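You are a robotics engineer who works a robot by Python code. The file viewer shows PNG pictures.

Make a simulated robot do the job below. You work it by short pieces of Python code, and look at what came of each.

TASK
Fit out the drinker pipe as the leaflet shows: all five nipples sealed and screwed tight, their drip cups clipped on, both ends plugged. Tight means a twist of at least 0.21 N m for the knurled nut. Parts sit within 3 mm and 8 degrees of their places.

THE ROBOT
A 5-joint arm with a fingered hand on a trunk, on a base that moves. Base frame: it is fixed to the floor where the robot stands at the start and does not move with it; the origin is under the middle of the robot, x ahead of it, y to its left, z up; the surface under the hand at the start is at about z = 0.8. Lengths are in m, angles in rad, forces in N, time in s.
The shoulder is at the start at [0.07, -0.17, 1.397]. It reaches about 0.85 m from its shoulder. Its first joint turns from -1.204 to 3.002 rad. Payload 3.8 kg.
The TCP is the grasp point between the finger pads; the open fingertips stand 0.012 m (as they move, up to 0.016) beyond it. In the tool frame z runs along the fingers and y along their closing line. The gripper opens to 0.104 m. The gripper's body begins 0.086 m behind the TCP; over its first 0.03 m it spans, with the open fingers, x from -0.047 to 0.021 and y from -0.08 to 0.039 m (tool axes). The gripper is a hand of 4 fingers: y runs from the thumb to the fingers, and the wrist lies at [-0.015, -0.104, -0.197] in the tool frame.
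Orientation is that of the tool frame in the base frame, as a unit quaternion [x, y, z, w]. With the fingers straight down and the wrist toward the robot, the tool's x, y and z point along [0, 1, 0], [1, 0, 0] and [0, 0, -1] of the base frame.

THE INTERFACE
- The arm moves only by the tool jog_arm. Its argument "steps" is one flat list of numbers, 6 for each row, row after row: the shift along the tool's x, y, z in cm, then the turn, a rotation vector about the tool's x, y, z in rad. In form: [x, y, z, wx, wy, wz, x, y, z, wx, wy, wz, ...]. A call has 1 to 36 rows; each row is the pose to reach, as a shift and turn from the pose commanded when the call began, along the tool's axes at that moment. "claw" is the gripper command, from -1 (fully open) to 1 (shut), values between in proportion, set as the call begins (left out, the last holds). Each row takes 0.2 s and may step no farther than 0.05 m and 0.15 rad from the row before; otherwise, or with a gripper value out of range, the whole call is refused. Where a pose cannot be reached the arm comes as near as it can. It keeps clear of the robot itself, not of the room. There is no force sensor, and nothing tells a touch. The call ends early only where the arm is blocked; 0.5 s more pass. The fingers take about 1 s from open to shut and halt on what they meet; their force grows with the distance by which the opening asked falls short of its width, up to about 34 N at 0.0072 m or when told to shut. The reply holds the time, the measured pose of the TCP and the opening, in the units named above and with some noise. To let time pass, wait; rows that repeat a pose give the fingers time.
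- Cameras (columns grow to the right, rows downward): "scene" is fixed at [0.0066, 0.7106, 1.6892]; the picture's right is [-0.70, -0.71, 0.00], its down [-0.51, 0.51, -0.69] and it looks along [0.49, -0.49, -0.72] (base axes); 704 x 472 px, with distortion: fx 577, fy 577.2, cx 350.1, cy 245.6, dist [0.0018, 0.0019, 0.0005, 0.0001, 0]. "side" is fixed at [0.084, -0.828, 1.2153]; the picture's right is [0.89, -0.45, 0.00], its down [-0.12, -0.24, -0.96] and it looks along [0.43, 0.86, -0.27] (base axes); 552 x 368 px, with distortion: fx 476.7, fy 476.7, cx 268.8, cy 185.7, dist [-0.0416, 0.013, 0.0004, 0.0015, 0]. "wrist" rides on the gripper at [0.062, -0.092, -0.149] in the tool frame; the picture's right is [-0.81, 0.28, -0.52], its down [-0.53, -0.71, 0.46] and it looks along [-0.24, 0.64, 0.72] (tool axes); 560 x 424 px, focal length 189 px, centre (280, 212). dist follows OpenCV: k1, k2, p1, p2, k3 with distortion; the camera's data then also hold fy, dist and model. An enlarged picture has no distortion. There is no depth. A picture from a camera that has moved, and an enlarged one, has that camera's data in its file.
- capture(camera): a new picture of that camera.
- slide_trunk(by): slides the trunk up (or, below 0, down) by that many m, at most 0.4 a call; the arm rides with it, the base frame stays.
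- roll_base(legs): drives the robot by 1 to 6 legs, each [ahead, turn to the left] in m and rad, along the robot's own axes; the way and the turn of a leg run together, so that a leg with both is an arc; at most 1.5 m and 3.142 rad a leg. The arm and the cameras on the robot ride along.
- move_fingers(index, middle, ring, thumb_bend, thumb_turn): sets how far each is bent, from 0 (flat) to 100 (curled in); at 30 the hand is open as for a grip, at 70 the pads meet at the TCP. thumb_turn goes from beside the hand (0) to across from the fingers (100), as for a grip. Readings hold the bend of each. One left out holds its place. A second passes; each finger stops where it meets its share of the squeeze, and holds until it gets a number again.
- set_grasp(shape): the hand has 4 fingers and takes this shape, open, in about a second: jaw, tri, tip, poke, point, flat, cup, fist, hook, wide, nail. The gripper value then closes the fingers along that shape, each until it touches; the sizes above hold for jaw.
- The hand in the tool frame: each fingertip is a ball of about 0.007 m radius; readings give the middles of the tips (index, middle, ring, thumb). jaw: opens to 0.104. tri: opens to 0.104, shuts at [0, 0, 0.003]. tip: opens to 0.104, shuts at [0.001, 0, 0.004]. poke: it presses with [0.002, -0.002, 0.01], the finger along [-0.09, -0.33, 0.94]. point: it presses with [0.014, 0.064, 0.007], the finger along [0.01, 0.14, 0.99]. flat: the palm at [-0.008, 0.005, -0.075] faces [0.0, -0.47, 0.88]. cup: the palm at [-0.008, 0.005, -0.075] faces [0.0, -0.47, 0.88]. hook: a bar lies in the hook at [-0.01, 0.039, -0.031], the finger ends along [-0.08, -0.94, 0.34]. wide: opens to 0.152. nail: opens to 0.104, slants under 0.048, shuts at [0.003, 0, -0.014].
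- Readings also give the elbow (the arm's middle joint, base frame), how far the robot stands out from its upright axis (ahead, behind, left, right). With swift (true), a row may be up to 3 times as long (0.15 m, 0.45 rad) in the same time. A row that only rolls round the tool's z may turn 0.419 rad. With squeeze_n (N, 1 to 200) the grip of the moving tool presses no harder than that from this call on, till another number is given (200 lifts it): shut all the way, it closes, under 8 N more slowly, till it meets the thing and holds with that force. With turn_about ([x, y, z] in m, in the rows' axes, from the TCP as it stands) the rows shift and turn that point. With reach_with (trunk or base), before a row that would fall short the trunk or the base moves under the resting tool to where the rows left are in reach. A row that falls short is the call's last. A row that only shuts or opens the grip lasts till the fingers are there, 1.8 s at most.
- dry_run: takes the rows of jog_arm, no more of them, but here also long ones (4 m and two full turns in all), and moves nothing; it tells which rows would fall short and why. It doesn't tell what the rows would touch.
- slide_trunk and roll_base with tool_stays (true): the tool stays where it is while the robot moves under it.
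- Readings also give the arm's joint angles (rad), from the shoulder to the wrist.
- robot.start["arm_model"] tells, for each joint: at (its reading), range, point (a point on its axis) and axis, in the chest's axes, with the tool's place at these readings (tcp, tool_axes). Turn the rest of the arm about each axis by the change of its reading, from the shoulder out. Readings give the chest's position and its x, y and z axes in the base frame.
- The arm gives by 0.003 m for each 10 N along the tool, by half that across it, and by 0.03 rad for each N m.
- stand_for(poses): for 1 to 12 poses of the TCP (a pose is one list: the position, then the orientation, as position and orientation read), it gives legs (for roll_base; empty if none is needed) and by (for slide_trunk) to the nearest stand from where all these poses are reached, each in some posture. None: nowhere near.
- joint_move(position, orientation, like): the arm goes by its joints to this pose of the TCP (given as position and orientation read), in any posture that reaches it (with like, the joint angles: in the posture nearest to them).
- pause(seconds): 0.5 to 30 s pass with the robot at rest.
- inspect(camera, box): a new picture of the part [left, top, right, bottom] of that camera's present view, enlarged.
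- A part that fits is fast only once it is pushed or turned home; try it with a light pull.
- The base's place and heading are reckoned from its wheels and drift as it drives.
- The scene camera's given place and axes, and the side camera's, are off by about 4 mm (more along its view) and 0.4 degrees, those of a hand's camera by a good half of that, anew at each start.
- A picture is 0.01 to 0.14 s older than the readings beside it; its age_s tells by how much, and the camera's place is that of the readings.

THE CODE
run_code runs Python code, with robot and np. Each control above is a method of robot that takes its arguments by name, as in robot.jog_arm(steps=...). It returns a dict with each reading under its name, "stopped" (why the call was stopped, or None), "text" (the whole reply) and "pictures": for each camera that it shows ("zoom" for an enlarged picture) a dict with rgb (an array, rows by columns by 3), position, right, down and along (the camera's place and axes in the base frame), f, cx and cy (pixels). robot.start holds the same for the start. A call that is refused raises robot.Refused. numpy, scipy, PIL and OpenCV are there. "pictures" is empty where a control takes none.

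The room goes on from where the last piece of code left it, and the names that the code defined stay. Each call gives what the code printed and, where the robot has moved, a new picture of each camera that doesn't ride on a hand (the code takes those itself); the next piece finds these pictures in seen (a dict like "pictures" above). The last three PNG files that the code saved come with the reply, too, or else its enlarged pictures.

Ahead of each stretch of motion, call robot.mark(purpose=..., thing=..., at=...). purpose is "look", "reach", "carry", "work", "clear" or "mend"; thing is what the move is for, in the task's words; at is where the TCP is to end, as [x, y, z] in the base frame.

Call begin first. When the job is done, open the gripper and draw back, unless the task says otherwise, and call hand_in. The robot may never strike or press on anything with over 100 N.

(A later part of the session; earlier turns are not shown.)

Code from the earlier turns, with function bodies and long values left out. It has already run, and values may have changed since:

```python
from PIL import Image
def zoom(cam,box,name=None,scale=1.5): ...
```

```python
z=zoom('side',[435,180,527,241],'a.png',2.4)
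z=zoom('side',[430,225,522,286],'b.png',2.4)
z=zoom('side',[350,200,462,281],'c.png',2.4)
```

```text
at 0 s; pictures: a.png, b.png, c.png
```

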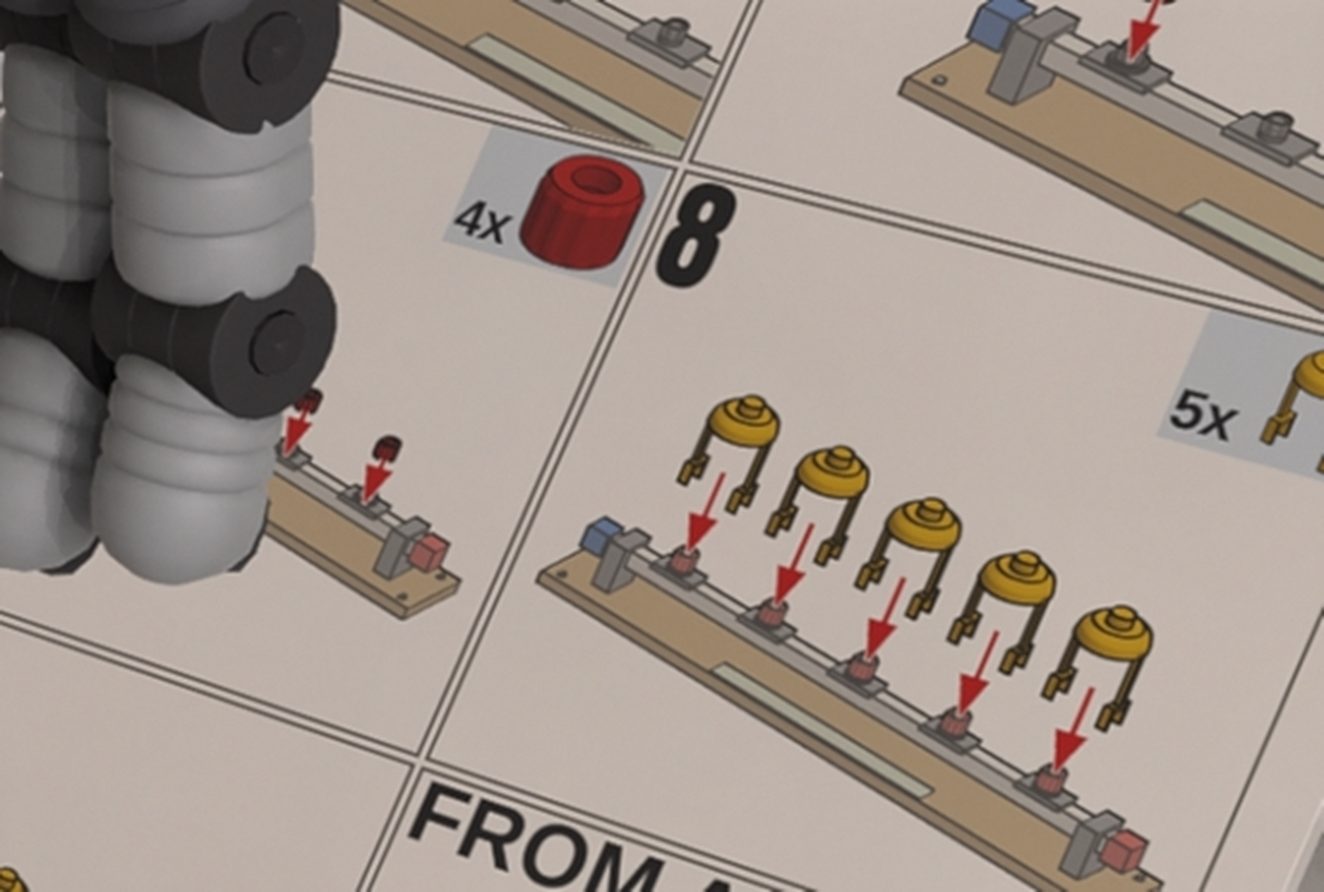

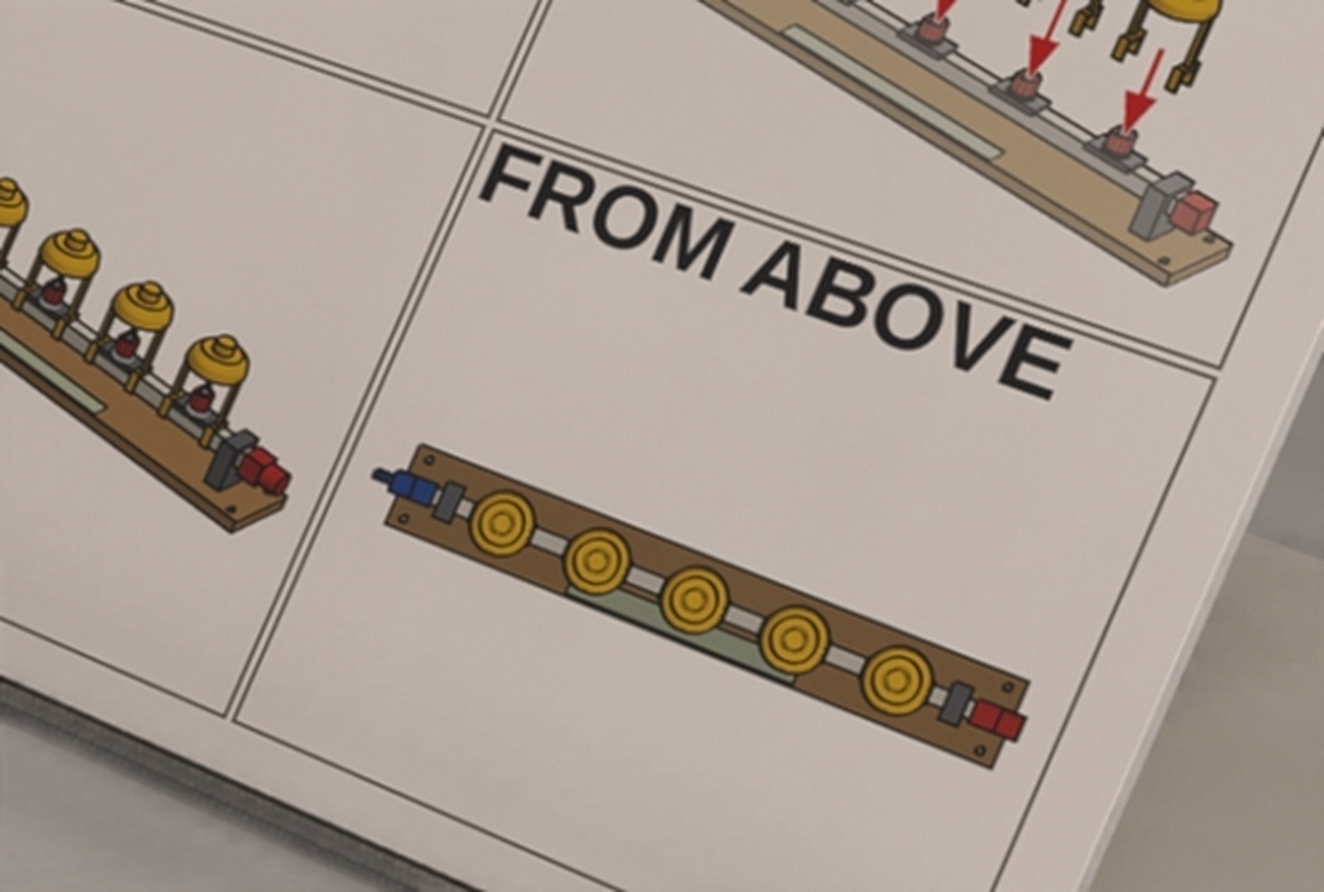

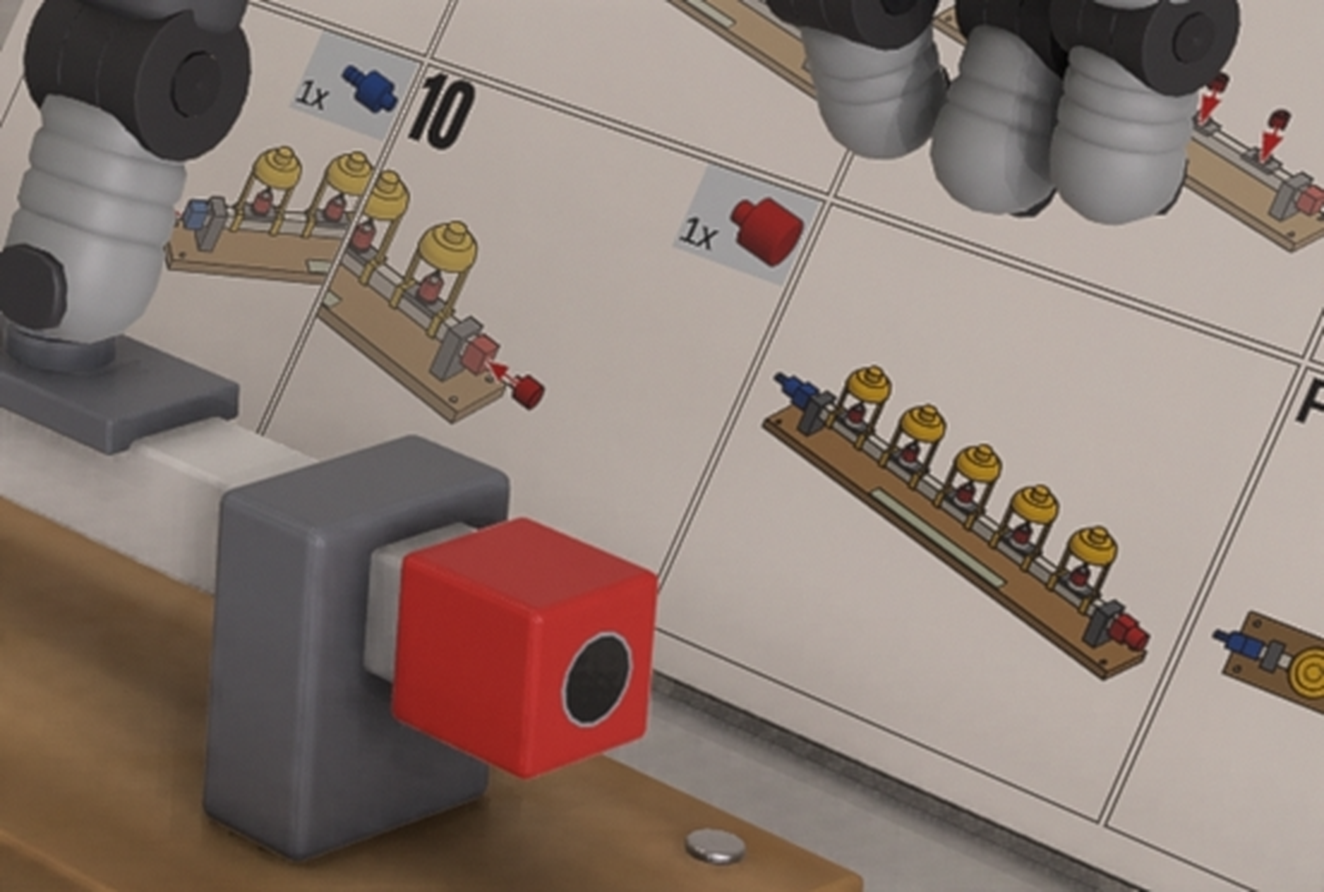

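```python
import cv2, time, pickle
from scipy.spatial.transform import Rotation as Rot
from scipy.optimize import least_squares
np.set_printoptions(precision=4,suppress=True,linewidth=160)
def camR(z): 
    R=np.array([z['right'],z['down'],z['along']],float)
    U,_,Vt=np.linalg.svd(R); return U@Vt
def ray(z,u,v,s=1):
    u=(u+0.5)/s-0.5; v=(v+0.5)/s-0.5
    d=camR(z).T@np.array([(u-z['cx'])/z['f'],(v-z['cy'])/z['f'],1.]); return np.array(z['position'],float),d/np.linalg.norm(d)
def tri(*rays):
    A=np.zeros((3,3));b=np.zeros(3)
    for o,d in rays:
        M=np.eye(3)-np.outer(d,d);A+=M;b+=M@o
    p=np.linalg.solve(A,b)
    return p,[float(np.linalg.norm((np.eye(3)-np.outer(d,d))@(p-o))) for o,d in rays]
A1=zoom('scene',[220,340,400,472]);A2=zoom('scene',[350,230,480,360]);A3=zoom('scene',[410,135,540,260])
A4=zoom('scene',[180,290,310,400]);A5=zoom('scene',[80,255,230,395]);A6=zoom('scene',[190,165,340,300])
B1=zoom('side',[140,160,260,260]);B2=zoom('side',[220,130,360,230]);B3=zoom('side',[280,220,430,345])
for z in (A1,A2,B1): print(z['rgb'].shape,z['f'],z['cx'],z['cy'])
pairs={'ring1':(A1,646,488,B1,367,330),'ring2':(A1,777,347,B1,425,367),'ring5':(A2,370,767,B1,619,492),
'nip1':(A2,483,581,B1,689,445),'nip5':(A2,877,161,B1,1038,651),
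'nut2':(A3,597,754,B3,32,268),'nut5':(A3,837,495,B3,347,466),
'sad1':(A4,822,208,B2,71,369),'sad3':(A6,1006,737,B2,538,565),'sad4':(A6,1311,465,B2,841,692),
'cup1':(A5,413,372,B2,233,72),'cup5':(A6,870,95,B2,993,287),
'screwR':(A3,610,286,B3,841,488),'screwL':(A4,578,925,B1,608,257),
'boardR':(A3,676,279,B3,858,540),'trayR':(A3,1134,359,B3,631,861),'trayR2':(A3,938,277,B3,864,759)}
for k,(a,u,v,b,u2,v2) in pairs.items():
    p,e=tri(ray(a,u,v,2),ray(b,u2,v2,2.4)); print(k,p,np.round(e,4))
```

```text
(474, 704, 3) 2073.3 496.0 -338.9
(474, 704, 3) 2103.9 115.3 56.8
(372, 552, 3) 1765.9 531.9 95.6
ring1 [0.3959 0.4418 0.8249] [0.0044 0.0044]
ring2 [0.4017 0.3961 0.8246] [0.0045 0.0045]
ring5 [0.4189 0.2596 0.8238] [0.0043 0.0043]
nip1 [0.425  0.2133 0.8508] [0.0039 0.0039]
nip5 [0.448  0.0307 0.8507] [0.004 0.004]
nut2 [ 0.4597 -0.0602  0.8286] [0.0045 0.0045]
nut5 [ 0.477  -0.1975  0.8282] [0.0044 0.0044]
sad1 [0.5522 0.3983 0.8906] [0.0046 0.0046]
sad3 [0.6196 0.2366 0.8475] [0.0225 0.0225]
sad4 [0.6383 0.0968 0.8459] [0.0229 0.0229]
cup1 [0.6892 0.5832 0.9454] [0.0052 0.0052]
cup5 [0.7424 0.1628 0.9447] [0.0048 0.0048]
screwR [ 0.5927 -0.2416  0.8156] [0.0044 0.0044]
screwL [0.4975 0.5122 0.8176] [0.0043 0.0043]
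boardR [ 0.5816 -0.2615  0.8137] [0.0045 0.0045]
trayR [ 0.4603 -0.3375  0.8077] [0.004 0.004]
trayR2 [ 0.5277 -0.329   0.8072] [0.0045 0.0045]
at 0 s; pictures: 026_zoom.png, 027_zoom.png, 028_zoom.png
```

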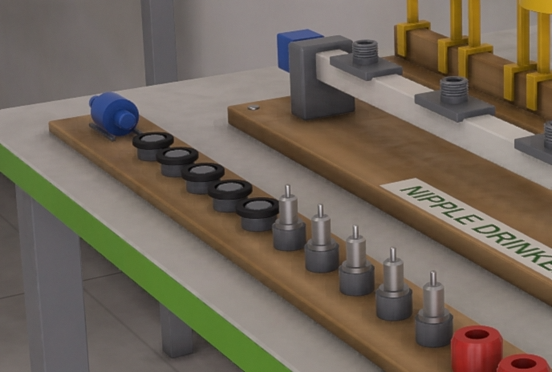

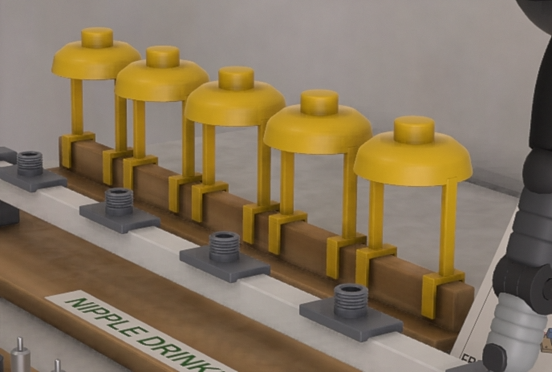

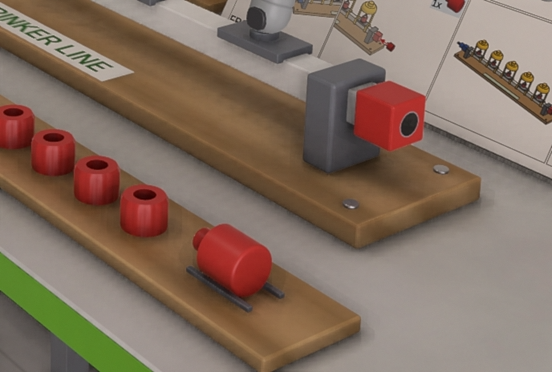

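```python
am=robot.start['arm_model']
act=[0,1,3,5,6]
q0=np.array(am['at'])[act];rng=np.array(am['range'])[act]
P0=np.array(am['point'])[act];AX=np.array(am['axis'])[act];AX/=np.linalg.norm(AX,axis=1)[:,None]
T0p=np.array(am['tcp']);T0R=np.array(am['tool_axes']).T
U,_,Vt=np.linalg.svd(T0R);T0R=U@Vt
def rod(a,t):
    K=np.array([[0,-a[2],a[1]],[a[2],0,-a[0]],[-a[1],a[0],0]]);return np.eye(3)+np.sin(t)*K+(1-np.cos(t))*K@K
def fk(q,full=False):
    R=np.eye(3);t=np.zeros(3);pts=[];axs=[]
    for i in range(5):
        pts.append(R@P0[i]+t);axs.append(R@AX[i])
        Ri=rod(AX[i],q[i]-q0[i]);ti=P0[i]-Ri@P0[i]
        t=R@ti+t;R=R@Ri
    if full: return R@T0p+t,R@T0R,np.array(pts),np.array(axs)
    return R@T0p+t,R@T0R
def Rdown(yaw):
    return Rot.from_euler('z',yaw).as_matrix()@np.array([[0,1,0],[1,0,0],[0,0,-1.]])
def ik(p,R,x0,it=60):
    # p in robot frame (x,y rel. to robot, z abs); x=(q5, chest z)
    x=np.array(x0,float)
    for _ in range(it):
        pp,RR,pts,axs=fk(x[:5],True)
        e=np.r_[p-(pp+[0,0,x[5]]),0.3*Rot.from_matrix(R@RR.T).as_rotvec()]
        if np.linalg.norm(e)<1e-6: break
        J=np.zeros((6,6))
        for i in range(5): J[:3,i]=np.cross(axs[i],pp-pts[i]);J[3:,i]=0.3*axs[i]
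        J[2,5]=1
        dx=np.linalg.solve(J.T@J+1e-6*np.eye(6),J.T@e)
        m=np.abs(dx).max()
        if m>0.3: dx*=0.3/m
        x+=dx
        x[:5]=np.clip(x[:5],rng[:,0],rng[:,1]);x[5]=np.clip(x[5],0.547,1.487)
    return x,np.linalg.norm(e)
def allik(p,R,n=30,seed=0):
    rs=np.random.RandomState(seed);S=[]
    for k in range(n):
        x0=np.r_[rs.uniform(rng[:,0],rng[:,1]),rs.uniform(0.9,1.45)]
        x,e=ik(np.array(p,float),R,x0)
        if e<1e-4 and not any(np.abs(x-s).max()<0.02 for s in S): S.append(x)
    return S
print(fk(q0))
for p in [(0.55,0.4,0.9),(0.585,0.14,0.9),(0.618,-0.118,0.9),(0.45,-0.17,0.9),(0.45,0.1,0.9)]:
    print(p)
    for yaw in range(-90,181,30):
        S=allik(p,Rdown(np.radians(yaw)),12)
        print('  ',yaw,[np.round(s,2).tolist() for s in S])
```

```text
(array([ 0.4603, -0.4069, -0.3682]), array([[-0.0002,  1.    ,  0.0004],
       [ 1.    ,  0.0002, -0.0002],
       [-0.0002,  0.0004, -1.    ]]))
(0.55, 0.4, 0.9)
   -90 []
   -60 []
   -30 []
   0 []
   30 []
   60 []
   90 []
   120 []
   150 []
   180 []
(0.585, 0.14, 0.9)
   -90 []
   -60 []
   -30 []
   0 []
   30 []
   60 []
   90 []
   120 []
   150 []
   180 []
(0.618, -0.118, 0.9)
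   -90 []
   -60 []
   -30 []
   0 [[2.21, -0.06, 0.31, -1.87, 0.06, 0.66]]
   30 []
   60 []
   90 []
   120 []
   150 []
   180 []
(0.45, -0.17, 0.9)
   -90 []
   -60 []
   -30 []
   0 []
   30 []
   60 []
   90 []
   120 []
   150 []
   180 []
(0.45, 0.1, 0.9)
   -90 []
   -60 []
   -30 []
   0 []
   30 []
   60 []
   90 []
   120 []
   150 []
   180 []
at 0 s; pictures: none, as the robot has not moved
```

```python
try:
    import matplotlib; matplotlib.use('Agg'); import matplotlib.pyplot as plt; print('mpl ok')
except Exception as e: print(e)
import os; print(os.cpu_count())
def quat(R): return Rot.from_matrix(R).as_quat().tolist()
for p in [(0.55,0.4,0.9),(0.585,0.14,0.9),(0.618,-0.118,0.9),(0.4,0.44,0.83),(0.45,-0.06,0.83)]:
    for yaw in (0,45,90):
        r=robot.stand_for(poses=[list(p)+quat(Rdown(np.radians(yaw)))])
        print(p,yaw,r['text'][:300].replace('\n',' | '))
for st in ([5,0,0,0,0,0],[0,5,0,0,0,0],[0,0,5,0,0,0],[0,0,0,0,0,.3],[0,0,0,0,0,-.3],[20,0,10,0,0,0],[0,0,0,0,0,-1],[0,0,0,0,0,1]):
    r=robot.dry_run(steps=st);print(st,r['text'].replace('\n',' | '))
```

```text
No module named 'matplotlib'
2
(0.55, 0.4, 0.9) 0 legs: None | by: None
(0.55, 0.4, 0.9) 45 legs: [[0.0, 1.25], [0.2372, 0.0], [0.0, -0.726]] | by: -0.1
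(0.55, 0.4, 0.9) 90 legs: [[0.0, -1.571], [-0.15, 0.0], [0.0, 2.618]] | by: -0.2
(0.585, 0.14, 0.9) 0 legs: [[0.0, 1.326], [0.3092, 0.0], [0.0, -1.326]] | by: 0.0
(0.585, 0.14, 0.9) 45 legs: [[0.0, -0.785], [0.1061, 0.0], [0.0, 1.309]] | by: 0.0
(0.585, 0.14, 0.9) 90 legs: None | by: None
(0.618, -0.118, 0.9) 0 legs: [[0.15, 0.0], [0.0, 0.262]] | by: 0.0
(0.618, -0.118, 0.9) 45 legs: [[0.0, -1.571], [0.075, 0.0], [0.0, 2.094]] | by: -0.2
(0.618, -0.118, 0.9) 90 legs: [[0.0, 0.785], [0.1061, 0.0], [0.0, -0.262]] | by: -0.1
(0.4, 0.44, 0.83) 0 legs: [[0.0, -1.571], [-0.6, 0.0], [0.0, 1.571]] | by: 0.0
(0.4, 0.44, 0.83) 45 legs: None | by: None
(0.4, 0.44, 0.83) 90 legs: None | by: None
(0.45, -0.06, 0.83) 0 legs: [[0.0, -1.107], [-0.1677, 0.0], [0.0, 0.845]] | by: -0.1
(0.45, -0.06, 0.83) 45 legs: [[0.0, -0.785], [-0.1061, 0.0], [0.0, 1.047]] | by: -0.3
(0.45, -0.06, 0.83) 90 legs: [[0.0, -1.571], [-0.15, 0.0], [0.0, 1.833]] | by: -0.2
[5, 0, 0, 0, 0, 0] would fall short: row 1 (row 1: the arm can't take that pose from this posture; short by 0.038 m and 0.0 rad; no clear posture reaches the last pose from here; it does with the tool turned by [0.192, 0.192, 0.0] rad about the base axes; with reach_with the robot looks for a place from which the rows are in reach) | fingertips at the last pose, as now bent (base frame): [[0.518, -0.351, 1.025], [0.519, -0.368, 1.024], [0.519, -0.385, 1.028], [0.401, -0.357, 1.026]]
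[0, 5, 0, 0, 0, 0] would fall short: row 1 (row 1: the arm can't take that pose from this posture; short by 0.048 m and 0.0 rad; no clear posture reaches the last pose from here; with reach_with the robot looks for a place from which the rows are in reach) | fingertips at the last pose, as now bent (base frame): [[0.568, -0.401, 1.025], [0.569, -0.418, 1.024], [0.569, -0.435, 1.028], [0.451, -0.407, 1.026]]
[0, 0, 5, 0, 0, 0] would fall short: row 1 (row 1: the arm can't take that pose from this posture; short by 0.049 m and 0.0 rad; the last pose is in reach with the trunk moved by -0.05 m; with reach_with the robot looks for a place from which the rows are in reach) | fingertips at the last pose, as now bent (base frame): [[0.518, -0.401, 0.975], [0.519, -0.418, 0.974], [0.519, -0.435, 0.978], [0.401, -0.407, 0.976]]
[0, 0, 0, 0, 0, 0.3] would fall short: row 1 (row 1: the arm can't take that pose from this posture; short by 0.002 m and 0.262 rad; no clear posture reaches the last pose from here; it does with the tool turned by [-0.227, -0.122, 0.0] rad about the base axes; with reach_with the robot looks for a place from which the rows are in reach) | fingertips at the last pose, as now bent (base frame): [[0.518, -0.419, 1.025], [0.513, -0.435, 1.024], [0.508, -0.451, 1.028], [0.404, -0.39, 1.026]]
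[0, 0, 0, 0, 0, -0.3] would fall short: row 1 (row 1: the arm can't take that pose from this posture; short by 0.002 m and 0.209 rad; no clear posture reaches the last pose from here; with reach_with the robot looks for a place from which the rows are in reach) | fingertips at the last pose, as now bent (base frame): [[0.514, -0.384, 1.025], [0.52, -0.4, 1.024], [0.525, -0.417, 1.028], [0.404, -0.425, 1.026]]
[20, 0, 10, 0, 0, 0] would fall short: row 1 (row 1: the arm can't take that pose from this posture; short by 0.221 m and 0.0 rad; no clear posture reaches the last pose from here; it does with the tool turned by [0.0, -0.524, 0.0] rad about the base axes; with reach_with the robot looks for a place from which the rows are in reach) | fingertips at the last pose, as now bent (base frame): [[0.518, -0.201, 0.925], [0.519, -0.218, 0.924], [0.519, -0.235, 0.928], [0.401, -0.207, 0.926]]
[0, 0, 0, 0, 0, -1] would fall short: row 1 (row 1: the arm can't take that pose from this posture; short by 0.004 m and 0.838 rad; no clear posture reaches the last pose from here; with reach_with the robot looks for a place from which the rows are in reach) | fingertips at the last pose, as now bent (base frame): [[0.487, -0.355, 1.025], [0.501, -0.364, 1.024], [0.516, -0.373, 1.028], [0.428, -0.457, 1.026]]
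[0, 0, 0, 0, 0, 1] would fall short: row 1 (row 1: the arm can't take that pose from this posture; short by 0.001 m and 0.942 rad; no clear posture reaches the last pose from here; with reach_with the robot looks for a place from which the rows are in reach) | fingertips at the last pose, as now bent (base frame): [[0.497, -0.453, 1.025], [0.483, -0.463, 1.024], [0.469, -0.472, 1.028], [0.428, -0.358, 1.026]]
at 0 s; pictures: scene, side
```

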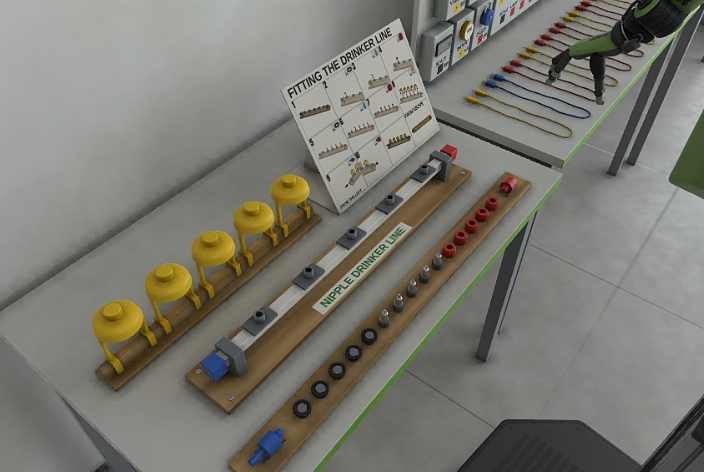

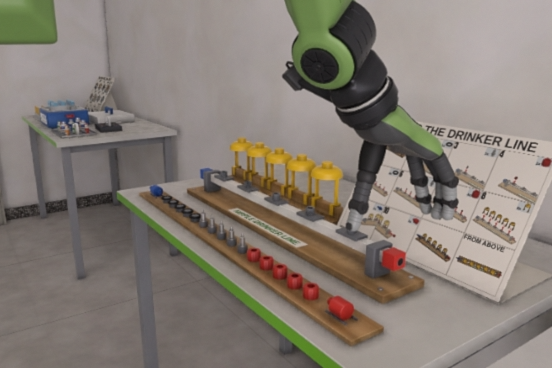

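```python
from PIL import ImageDraw
def Rtool(yaw,al=0.,be=0.):
    # yaw about vertical, al: lean about the closing line (tool y), be: about tool x
    return Rdown(yaw)@Rot.from_euler('y',al).as_matrix()@Rot.from_euler('x',be).as_matrix()
a_tool=T0R.T@AX[4];print('a_tool',a_tool)
def sang(ax,u,v):
    u=u-ax*(ax@u);v=v-ax*(ax@v);return np.arctan2(ax@np.cross(u,v),u@v)
def wrap(a): return (a+np.pi)%(2*np.pi)-np.pi
def inr(a,i):
    for k in(0,-1,1):
        if rng[i,0]<=a+2*np.pi*k<=rng[i,1]: return a+2*np.pi*k
    return None
def family(R,npsi=120,nq4=24):
    a=R@a_tool;e1=np.cross(a,[0,1,0.01]);e1/=np.linalg.norm(e1);e2=np.cross(a,e1);out=[]
    for psi in np.linspace(0,2*np.pi,npsi,endpoint=False)+0.003:
        n=np.cos(psi)*e1+np.sin(psi)*e2
        for sg in(1,-1):
            u=sg*np.cross(n,AX[0]);u/=np.linalg.norm(u)
            q1=inr(q0[0]+sang(AX[0],AX[1],u),0)
            if q1 is None: continue
            R1=rod(AX[0],q1-q0[0]);q2=inr(q0[1]+sang(u,R1@AX[2],n),1)
            if q2 is None: continue
            R2=R1@rod(AX[1],q2-q0[1]);s=sang(n,R2@AX[4],a)
            R3=R2@rod(AX[2],s);q7=inr(q0[4]+sang(a,R3@T0R[:,0],R[:,0]),4)
            if q7 is None: continue
            for q4 in np.linspace(rng[2,0],rng[2,1],nq4):
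                q6=inr(q0[3]+s-(q4-q0[2]),3)
                if q6 is None: continue
                q=np.array([q1,q2,q4,q6,q7]);p,RR=fk(q)
                out.append(np.r_[p,q])
    return np.array(out).reshape(-1,8)
yaws=[-90,-60,-30,-10,10,30,60,90];als=[-30,-15,0,15,30]
W=200;im=Image.new('RGB',(W*len(yaws),W*len(als)),'white');d=ImageDraw.Draw(im)
t=time.time();FAM={}
for i,al in enumerate(als):
    for j,yw in enumerate(yaws):
        F=family(Rtool(np.radians(yw),np.radians(al)),90,16);FAM[al,yw]=F
        ox,oy=j*W,i*W
        f=lambda x,y:(ox+W*0.4-y*W/1.7,oy+W*0.65-x*W/1.7)
        for g in np.arange(-1,1.01,0.2):
            if -1<g<0.68: d.line([f(-0.55,g),f(1.05,g)],fill=(225,225,225))
            if -0.55<g<1.05: d.line([f(g,-1),f(g,0.68)],fill=(225,225,225))
        for r_ in F:
            if r_[2]<-0.6 or r_[2]>0.3: continue
            c=(r_[2]+0.6)/0.9;x,y=f(r_[0],r_[1]);d.ellipse([x-1,y-1,x+1,y+1],fill=(int(255*c),120 if r_[3]>1.0 else 0,int(255*(1-c))))
        x,y=f(0,0);d.ellipse([x-4,y-4,x+4,y+4],outline='black');d.rectangle([ox,oy,ox+W,oy+W],outline='black');d.text((ox+3,oy+3),f'al{al} yaw{yw}',fill='black')
im.save('a.png');print(time.time()-t)
```

```text
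a_tool [0.     0.6018 0.7987]
7.258288383483887
at 0 s; pictures: a.png
```

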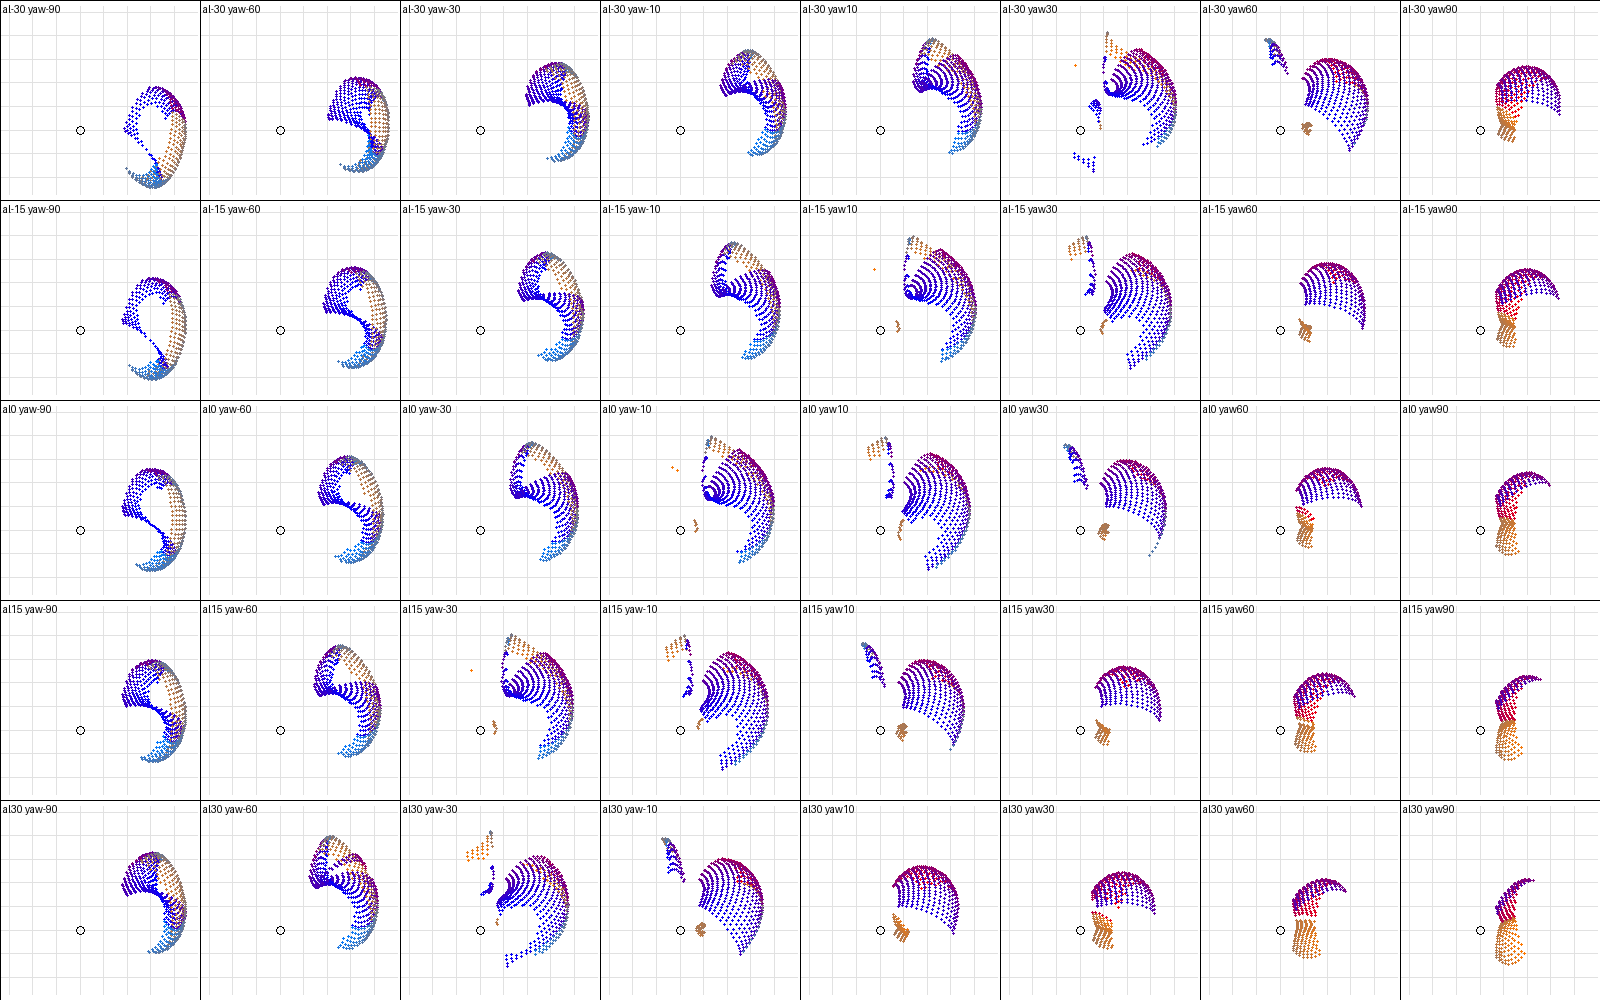

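```python
CAM={'scene':dict(f=577.,cx=350.1,cy=245.6,W=704,H=472),'side':dict(f=476.7,cx=268.8,cy=185.7,W=552,H=368)}
def mosaic(cam,x0,y0,x1,y1,S=6):
    c=CAM[cam];w,h=c['W']/S,c['H']/S
    M=np.zeros((int((y1-y0)*S),int((x1-x0)*S),3),np.float32);Wt=np.zeros(M.shape[:2],np.float32)
    F=c['f']*S;CX=(c['cx']-x0)*S;CY=(c['cy']-y0)*S
    nx=int(np.ceil((x1-x0)/(w-12)));ny=int(np.ceil((y1-y0)/(h-10)))
    for xx in np.linspace(x0,x1-w,nx):
        for yy in np.linspace(y0,y1-h,ny):
            z=zoom(cam,[xx,yy,xx+w,yy+h]);k=F/z['f']
            A=np.array([[k,0,CX-k*z['cx']],[0,k,CY-k*z['cy']]])
            wt=np.zeros(z['rgb'].shape[:2],np.float32);wt[3:-3,3:-3]=1
            wt=cv2.warpAffine(wt,A,M.shape[1::-1]);M+=cv2.warpAffine(z['rgb'].astype(np.float32),A,M.shape[1::-1],flags=cv2.INTER_CUBIC)*wt[...,None];Wt+=wt
    out=dict(z);out.update(rgb=np.clip(M/np.maximum(Wt,1e-6)[...,None],0,255).astype(np.uint8),f=F,cx=CX,cy=CY,cam=cam);print(cam,nx*ny,z['f'],z['rgb'].shape);return out
t=time.time()
MS=mosaic('scene',70,130,560,472);MD=mosaic('side',110,125,440,360)
print(time.time()-t)
pickle.dump((MS,MD),open('mos0.pkl','wb'))
r=robot.capture(camera='wrist');print(r.keys());print({k:v for k,v in r['pictures']['wrist'].items() if k!='rgb'});print(r['text'])
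Image.fromarray(MS['rgb']).resize((1470,1026),Image.LANCZOS).save('a.png');Image.fromarray(MD['rgb']).resize((990,705),Image.LANCZOS).save('b.png')
z=zoom('scene',[440,280,704,472],'c.png',1.5);ZB=z
```

```text
scene 25 3465.5 (474, 704, 3)
side 25 2824.9 (372, 552, 3)
75.11032605171204
dict_keys(['stopped', 'text', 'taken', 'pictures'])
{'position': array([ 0.3679, -0.3462,  1.1783]), 'right': array([ 0.2752, -0.8104,  0.5172]), 'down': array([-0.7132, -0.5329, -0.4555]), 'along': array([ 0.6447, -0.2436, -0.7247]), 'f': 189.2, 'cx': 280.0, 'cy': 212.0, 'age_s': 0.015}
taken
at 0 s; pictures: a.png, b.png, c.png
```

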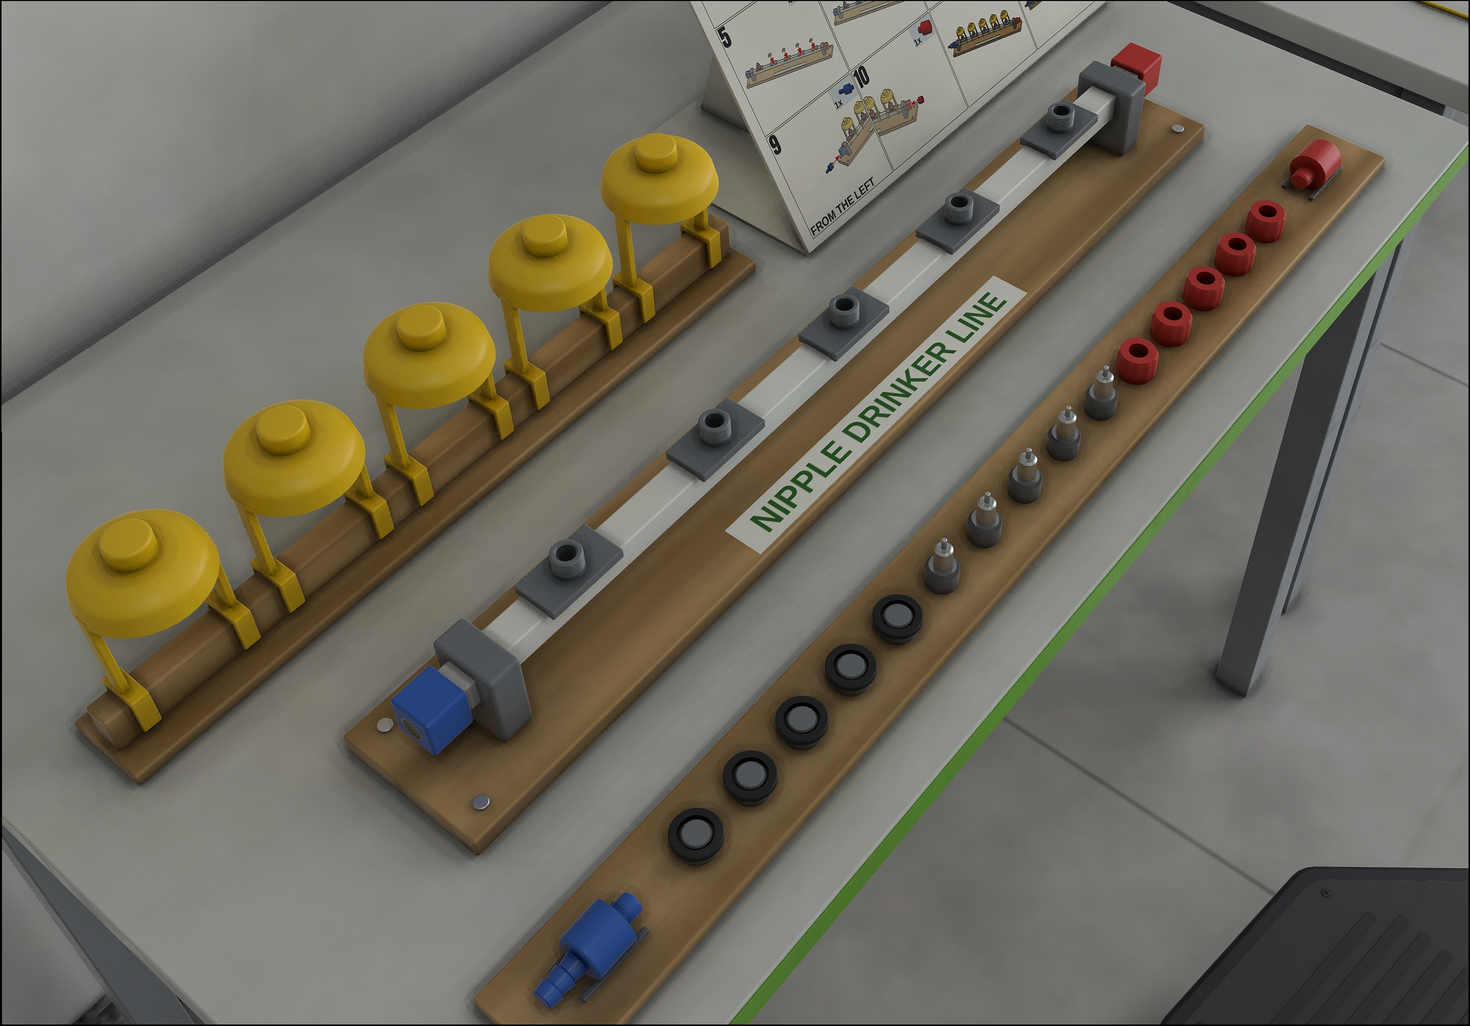

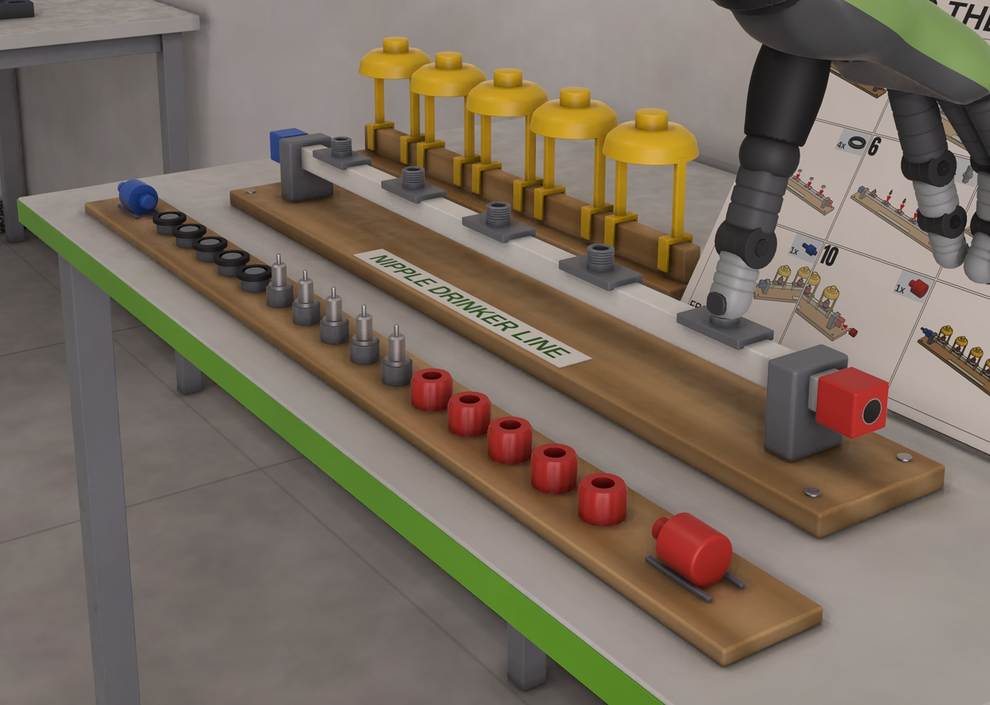

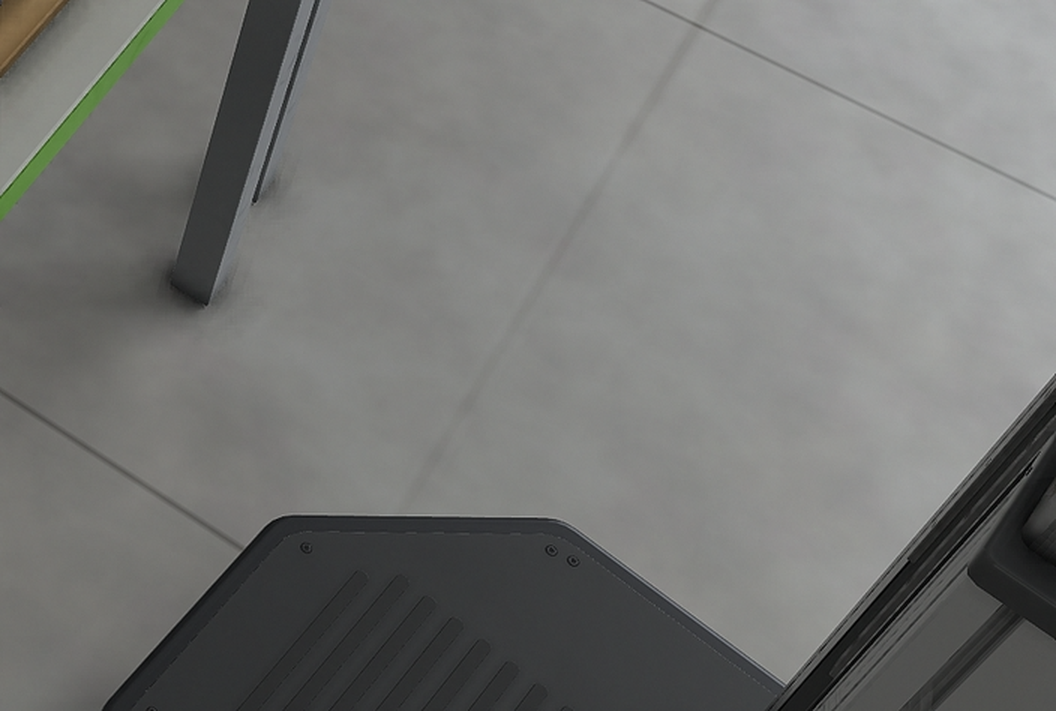

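```python
CORR={'scene':np.zeros(6),'side':np.zeros(6)}
def campose(z,corr=None):
    if 'Rw' in z: return z['Rw'],z['pw']
    c=(corr or CORR)[z['cam']]
    if '_R' not in z: z['_R']=camR(z)
    return z['_R']@Rot.from_rotvec(c[:3]).as_matrix().T, np.array(z['position'])+c[3:]
def proj(z,P,corr=None):
    R,o=campose(z,corr);X=(np.atleast_2d(P)-o)@R.T
    return np.c_[z['f']*X[:,0]/X[:,2]+z['cx'],z['f']*X[:,1]/X[:,2]+z['cy']]
def ray2(z,u,v,corr=None):
    R,o=campose(z,corr);d=R.T@np.array([(u-z['cx'])/z['f'],(v-z['cy'])/z['f'],1.]);return o,d/np.linalg.norm(d)
def onz(z,u,v,h):
    o,d=ray2(z,u,v);return o+d*(h-o[2])/d[2]
pk={'sad':([(566,552),(714,421),(844,305),(958,203),(1061,110)],[(340,139),(412,169),(498,204),(599,246),None]),
'ring':([(695,832),(750,774),(802,718),(851,665),(898,614)],[(169,216),(188,228),(209,241),(231,255),(255,270)]),
'nip':([(944,540),(987,494),(1028,450),(1068,408),(1106,367)],[(279,254),(305,270),(333,288),(364,306),(396,325)]),
'nut':([(1139,349),(1173,313),(1206,278),(1238,244),(1268,212)],[(431,374),(469,398),(510,423),(554,452),(602,482)]),
'cup':([(126,542),(282,422),(420,321),(544,230),(656,147)],[(395,40),(449,54),(507,71),(574,90),(651,112)])}
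names=list(pk)
def res(x):
    corr={'scene':x[:6],'side':x[6:12]};r=[x[0:3]/0.005,x[3:6]/0.003,x[6:9]/0.005,x[9:12]/0.003]
    for j,n in enumerate(names):
        a=x[12+5*j:17+5*j]
        for i in range(5):
            P=np.array([a[0]+i*a[4]*np.sin(a[3]),a[1]-i*a[4]*np.cos(a[3]),a[2]])
            for z,q in((MS,pk[n][0][i]),(MD,pk[n][1][i])):
                if q: r.append((proj(z,P,corr)[0]-(np.array(q)*2+0.5))/1.5)
    return np.concatenate(r)
x0=np.r_[np.zeros(12),.552,.398,.89,.126,.13,.396,.442,.825,.126,.046,.425,.213,.85,.126,.046,.454,-.015,.828,.126,.046,.689,.583,.945,.126,.106]
s=least_squares(res,x0,x_scale=0.001);print(s.cost,s.x[:12]);print(s.x[12:].reshape(5,5));CORR['scene']=s.x[:6].copy();CORR['side']=s.x[6:12].copy()
def crop(z,P,hw=110,sc=3,prims=None,hh=None):
    hh=hh or hw
    c=proj(z,P)[0];x0,y0=int(c[0]-hw),int(c[1]-hh)
    im=Image.fromarray(z['rgb']).crop((x0,y0,x0+2*hw,y0+2*hh)).resize((int(2*hw*sc),int(2*hh*sc)),Image.BICUBIC)
    if prims:
        d=ImageDraw.Draw(im)
        for Q in prims:
            uv=(proj(z,Q)-[x0,y0]+0.5)*sc-0.5
            for u,v in uv: d.rectangle([u-0.5,v-0.5,u+0.5,v+0.5],fill=(0,255,255))
    return im
def sheet(ims,name,nc=None):
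    nc=nc or len(ims);w=max(i.width for i in ims);h=max(i.height for i in ims);nr=(len(ims)+nc-1)//nc
    S=Image.new('RGB',(w*nc,h*nr))
    for k,i in enumerate(ims): S.paste(i,((k%nc)*w,(k//nc)*h))
    S.save(name)
X=s.x[12:].reshape(5,5)
def rowp(a,i): return np.array([a[0]+i*a[4]*np.sin(a[3]),a[1]-i*a[4]*np.cos(a[3]),a[2]])
ims=[]
for z in(MS,MD):
    for j,i,dz in((0,3,-.005),(1,3,-.005),(2,3,-.02),(3,3,-.01)): ims.append(crop(z,rowp(X[j],i)+[0,0,dz],70,2.8,[rowp(X[j],i)[None]],hh=80))
sheet(ims,'a.png',4)
```

```text
23.410215279211 [-0.003  -0.0019  0.0008  0.0007 -0.0005  0.0016 -0.0008  0.0011  0.0021 -0.0007  0.0005 -0.0016]
[[ 0.5509  0.3965  0.8906  0.127   0.1297]
 [ 0.3952  0.439   0.8247  0.1258  0.0461]
 [ 0.4247  0.2106  0.8506  0.1246  0.0461]
 [ 0.4532 -0.018   0.8303  0.1234  0.0459]
 [ 0.6877  0.582   0.9447  0.1276  0.1059]]
at 0 s; pictures: a.png
```

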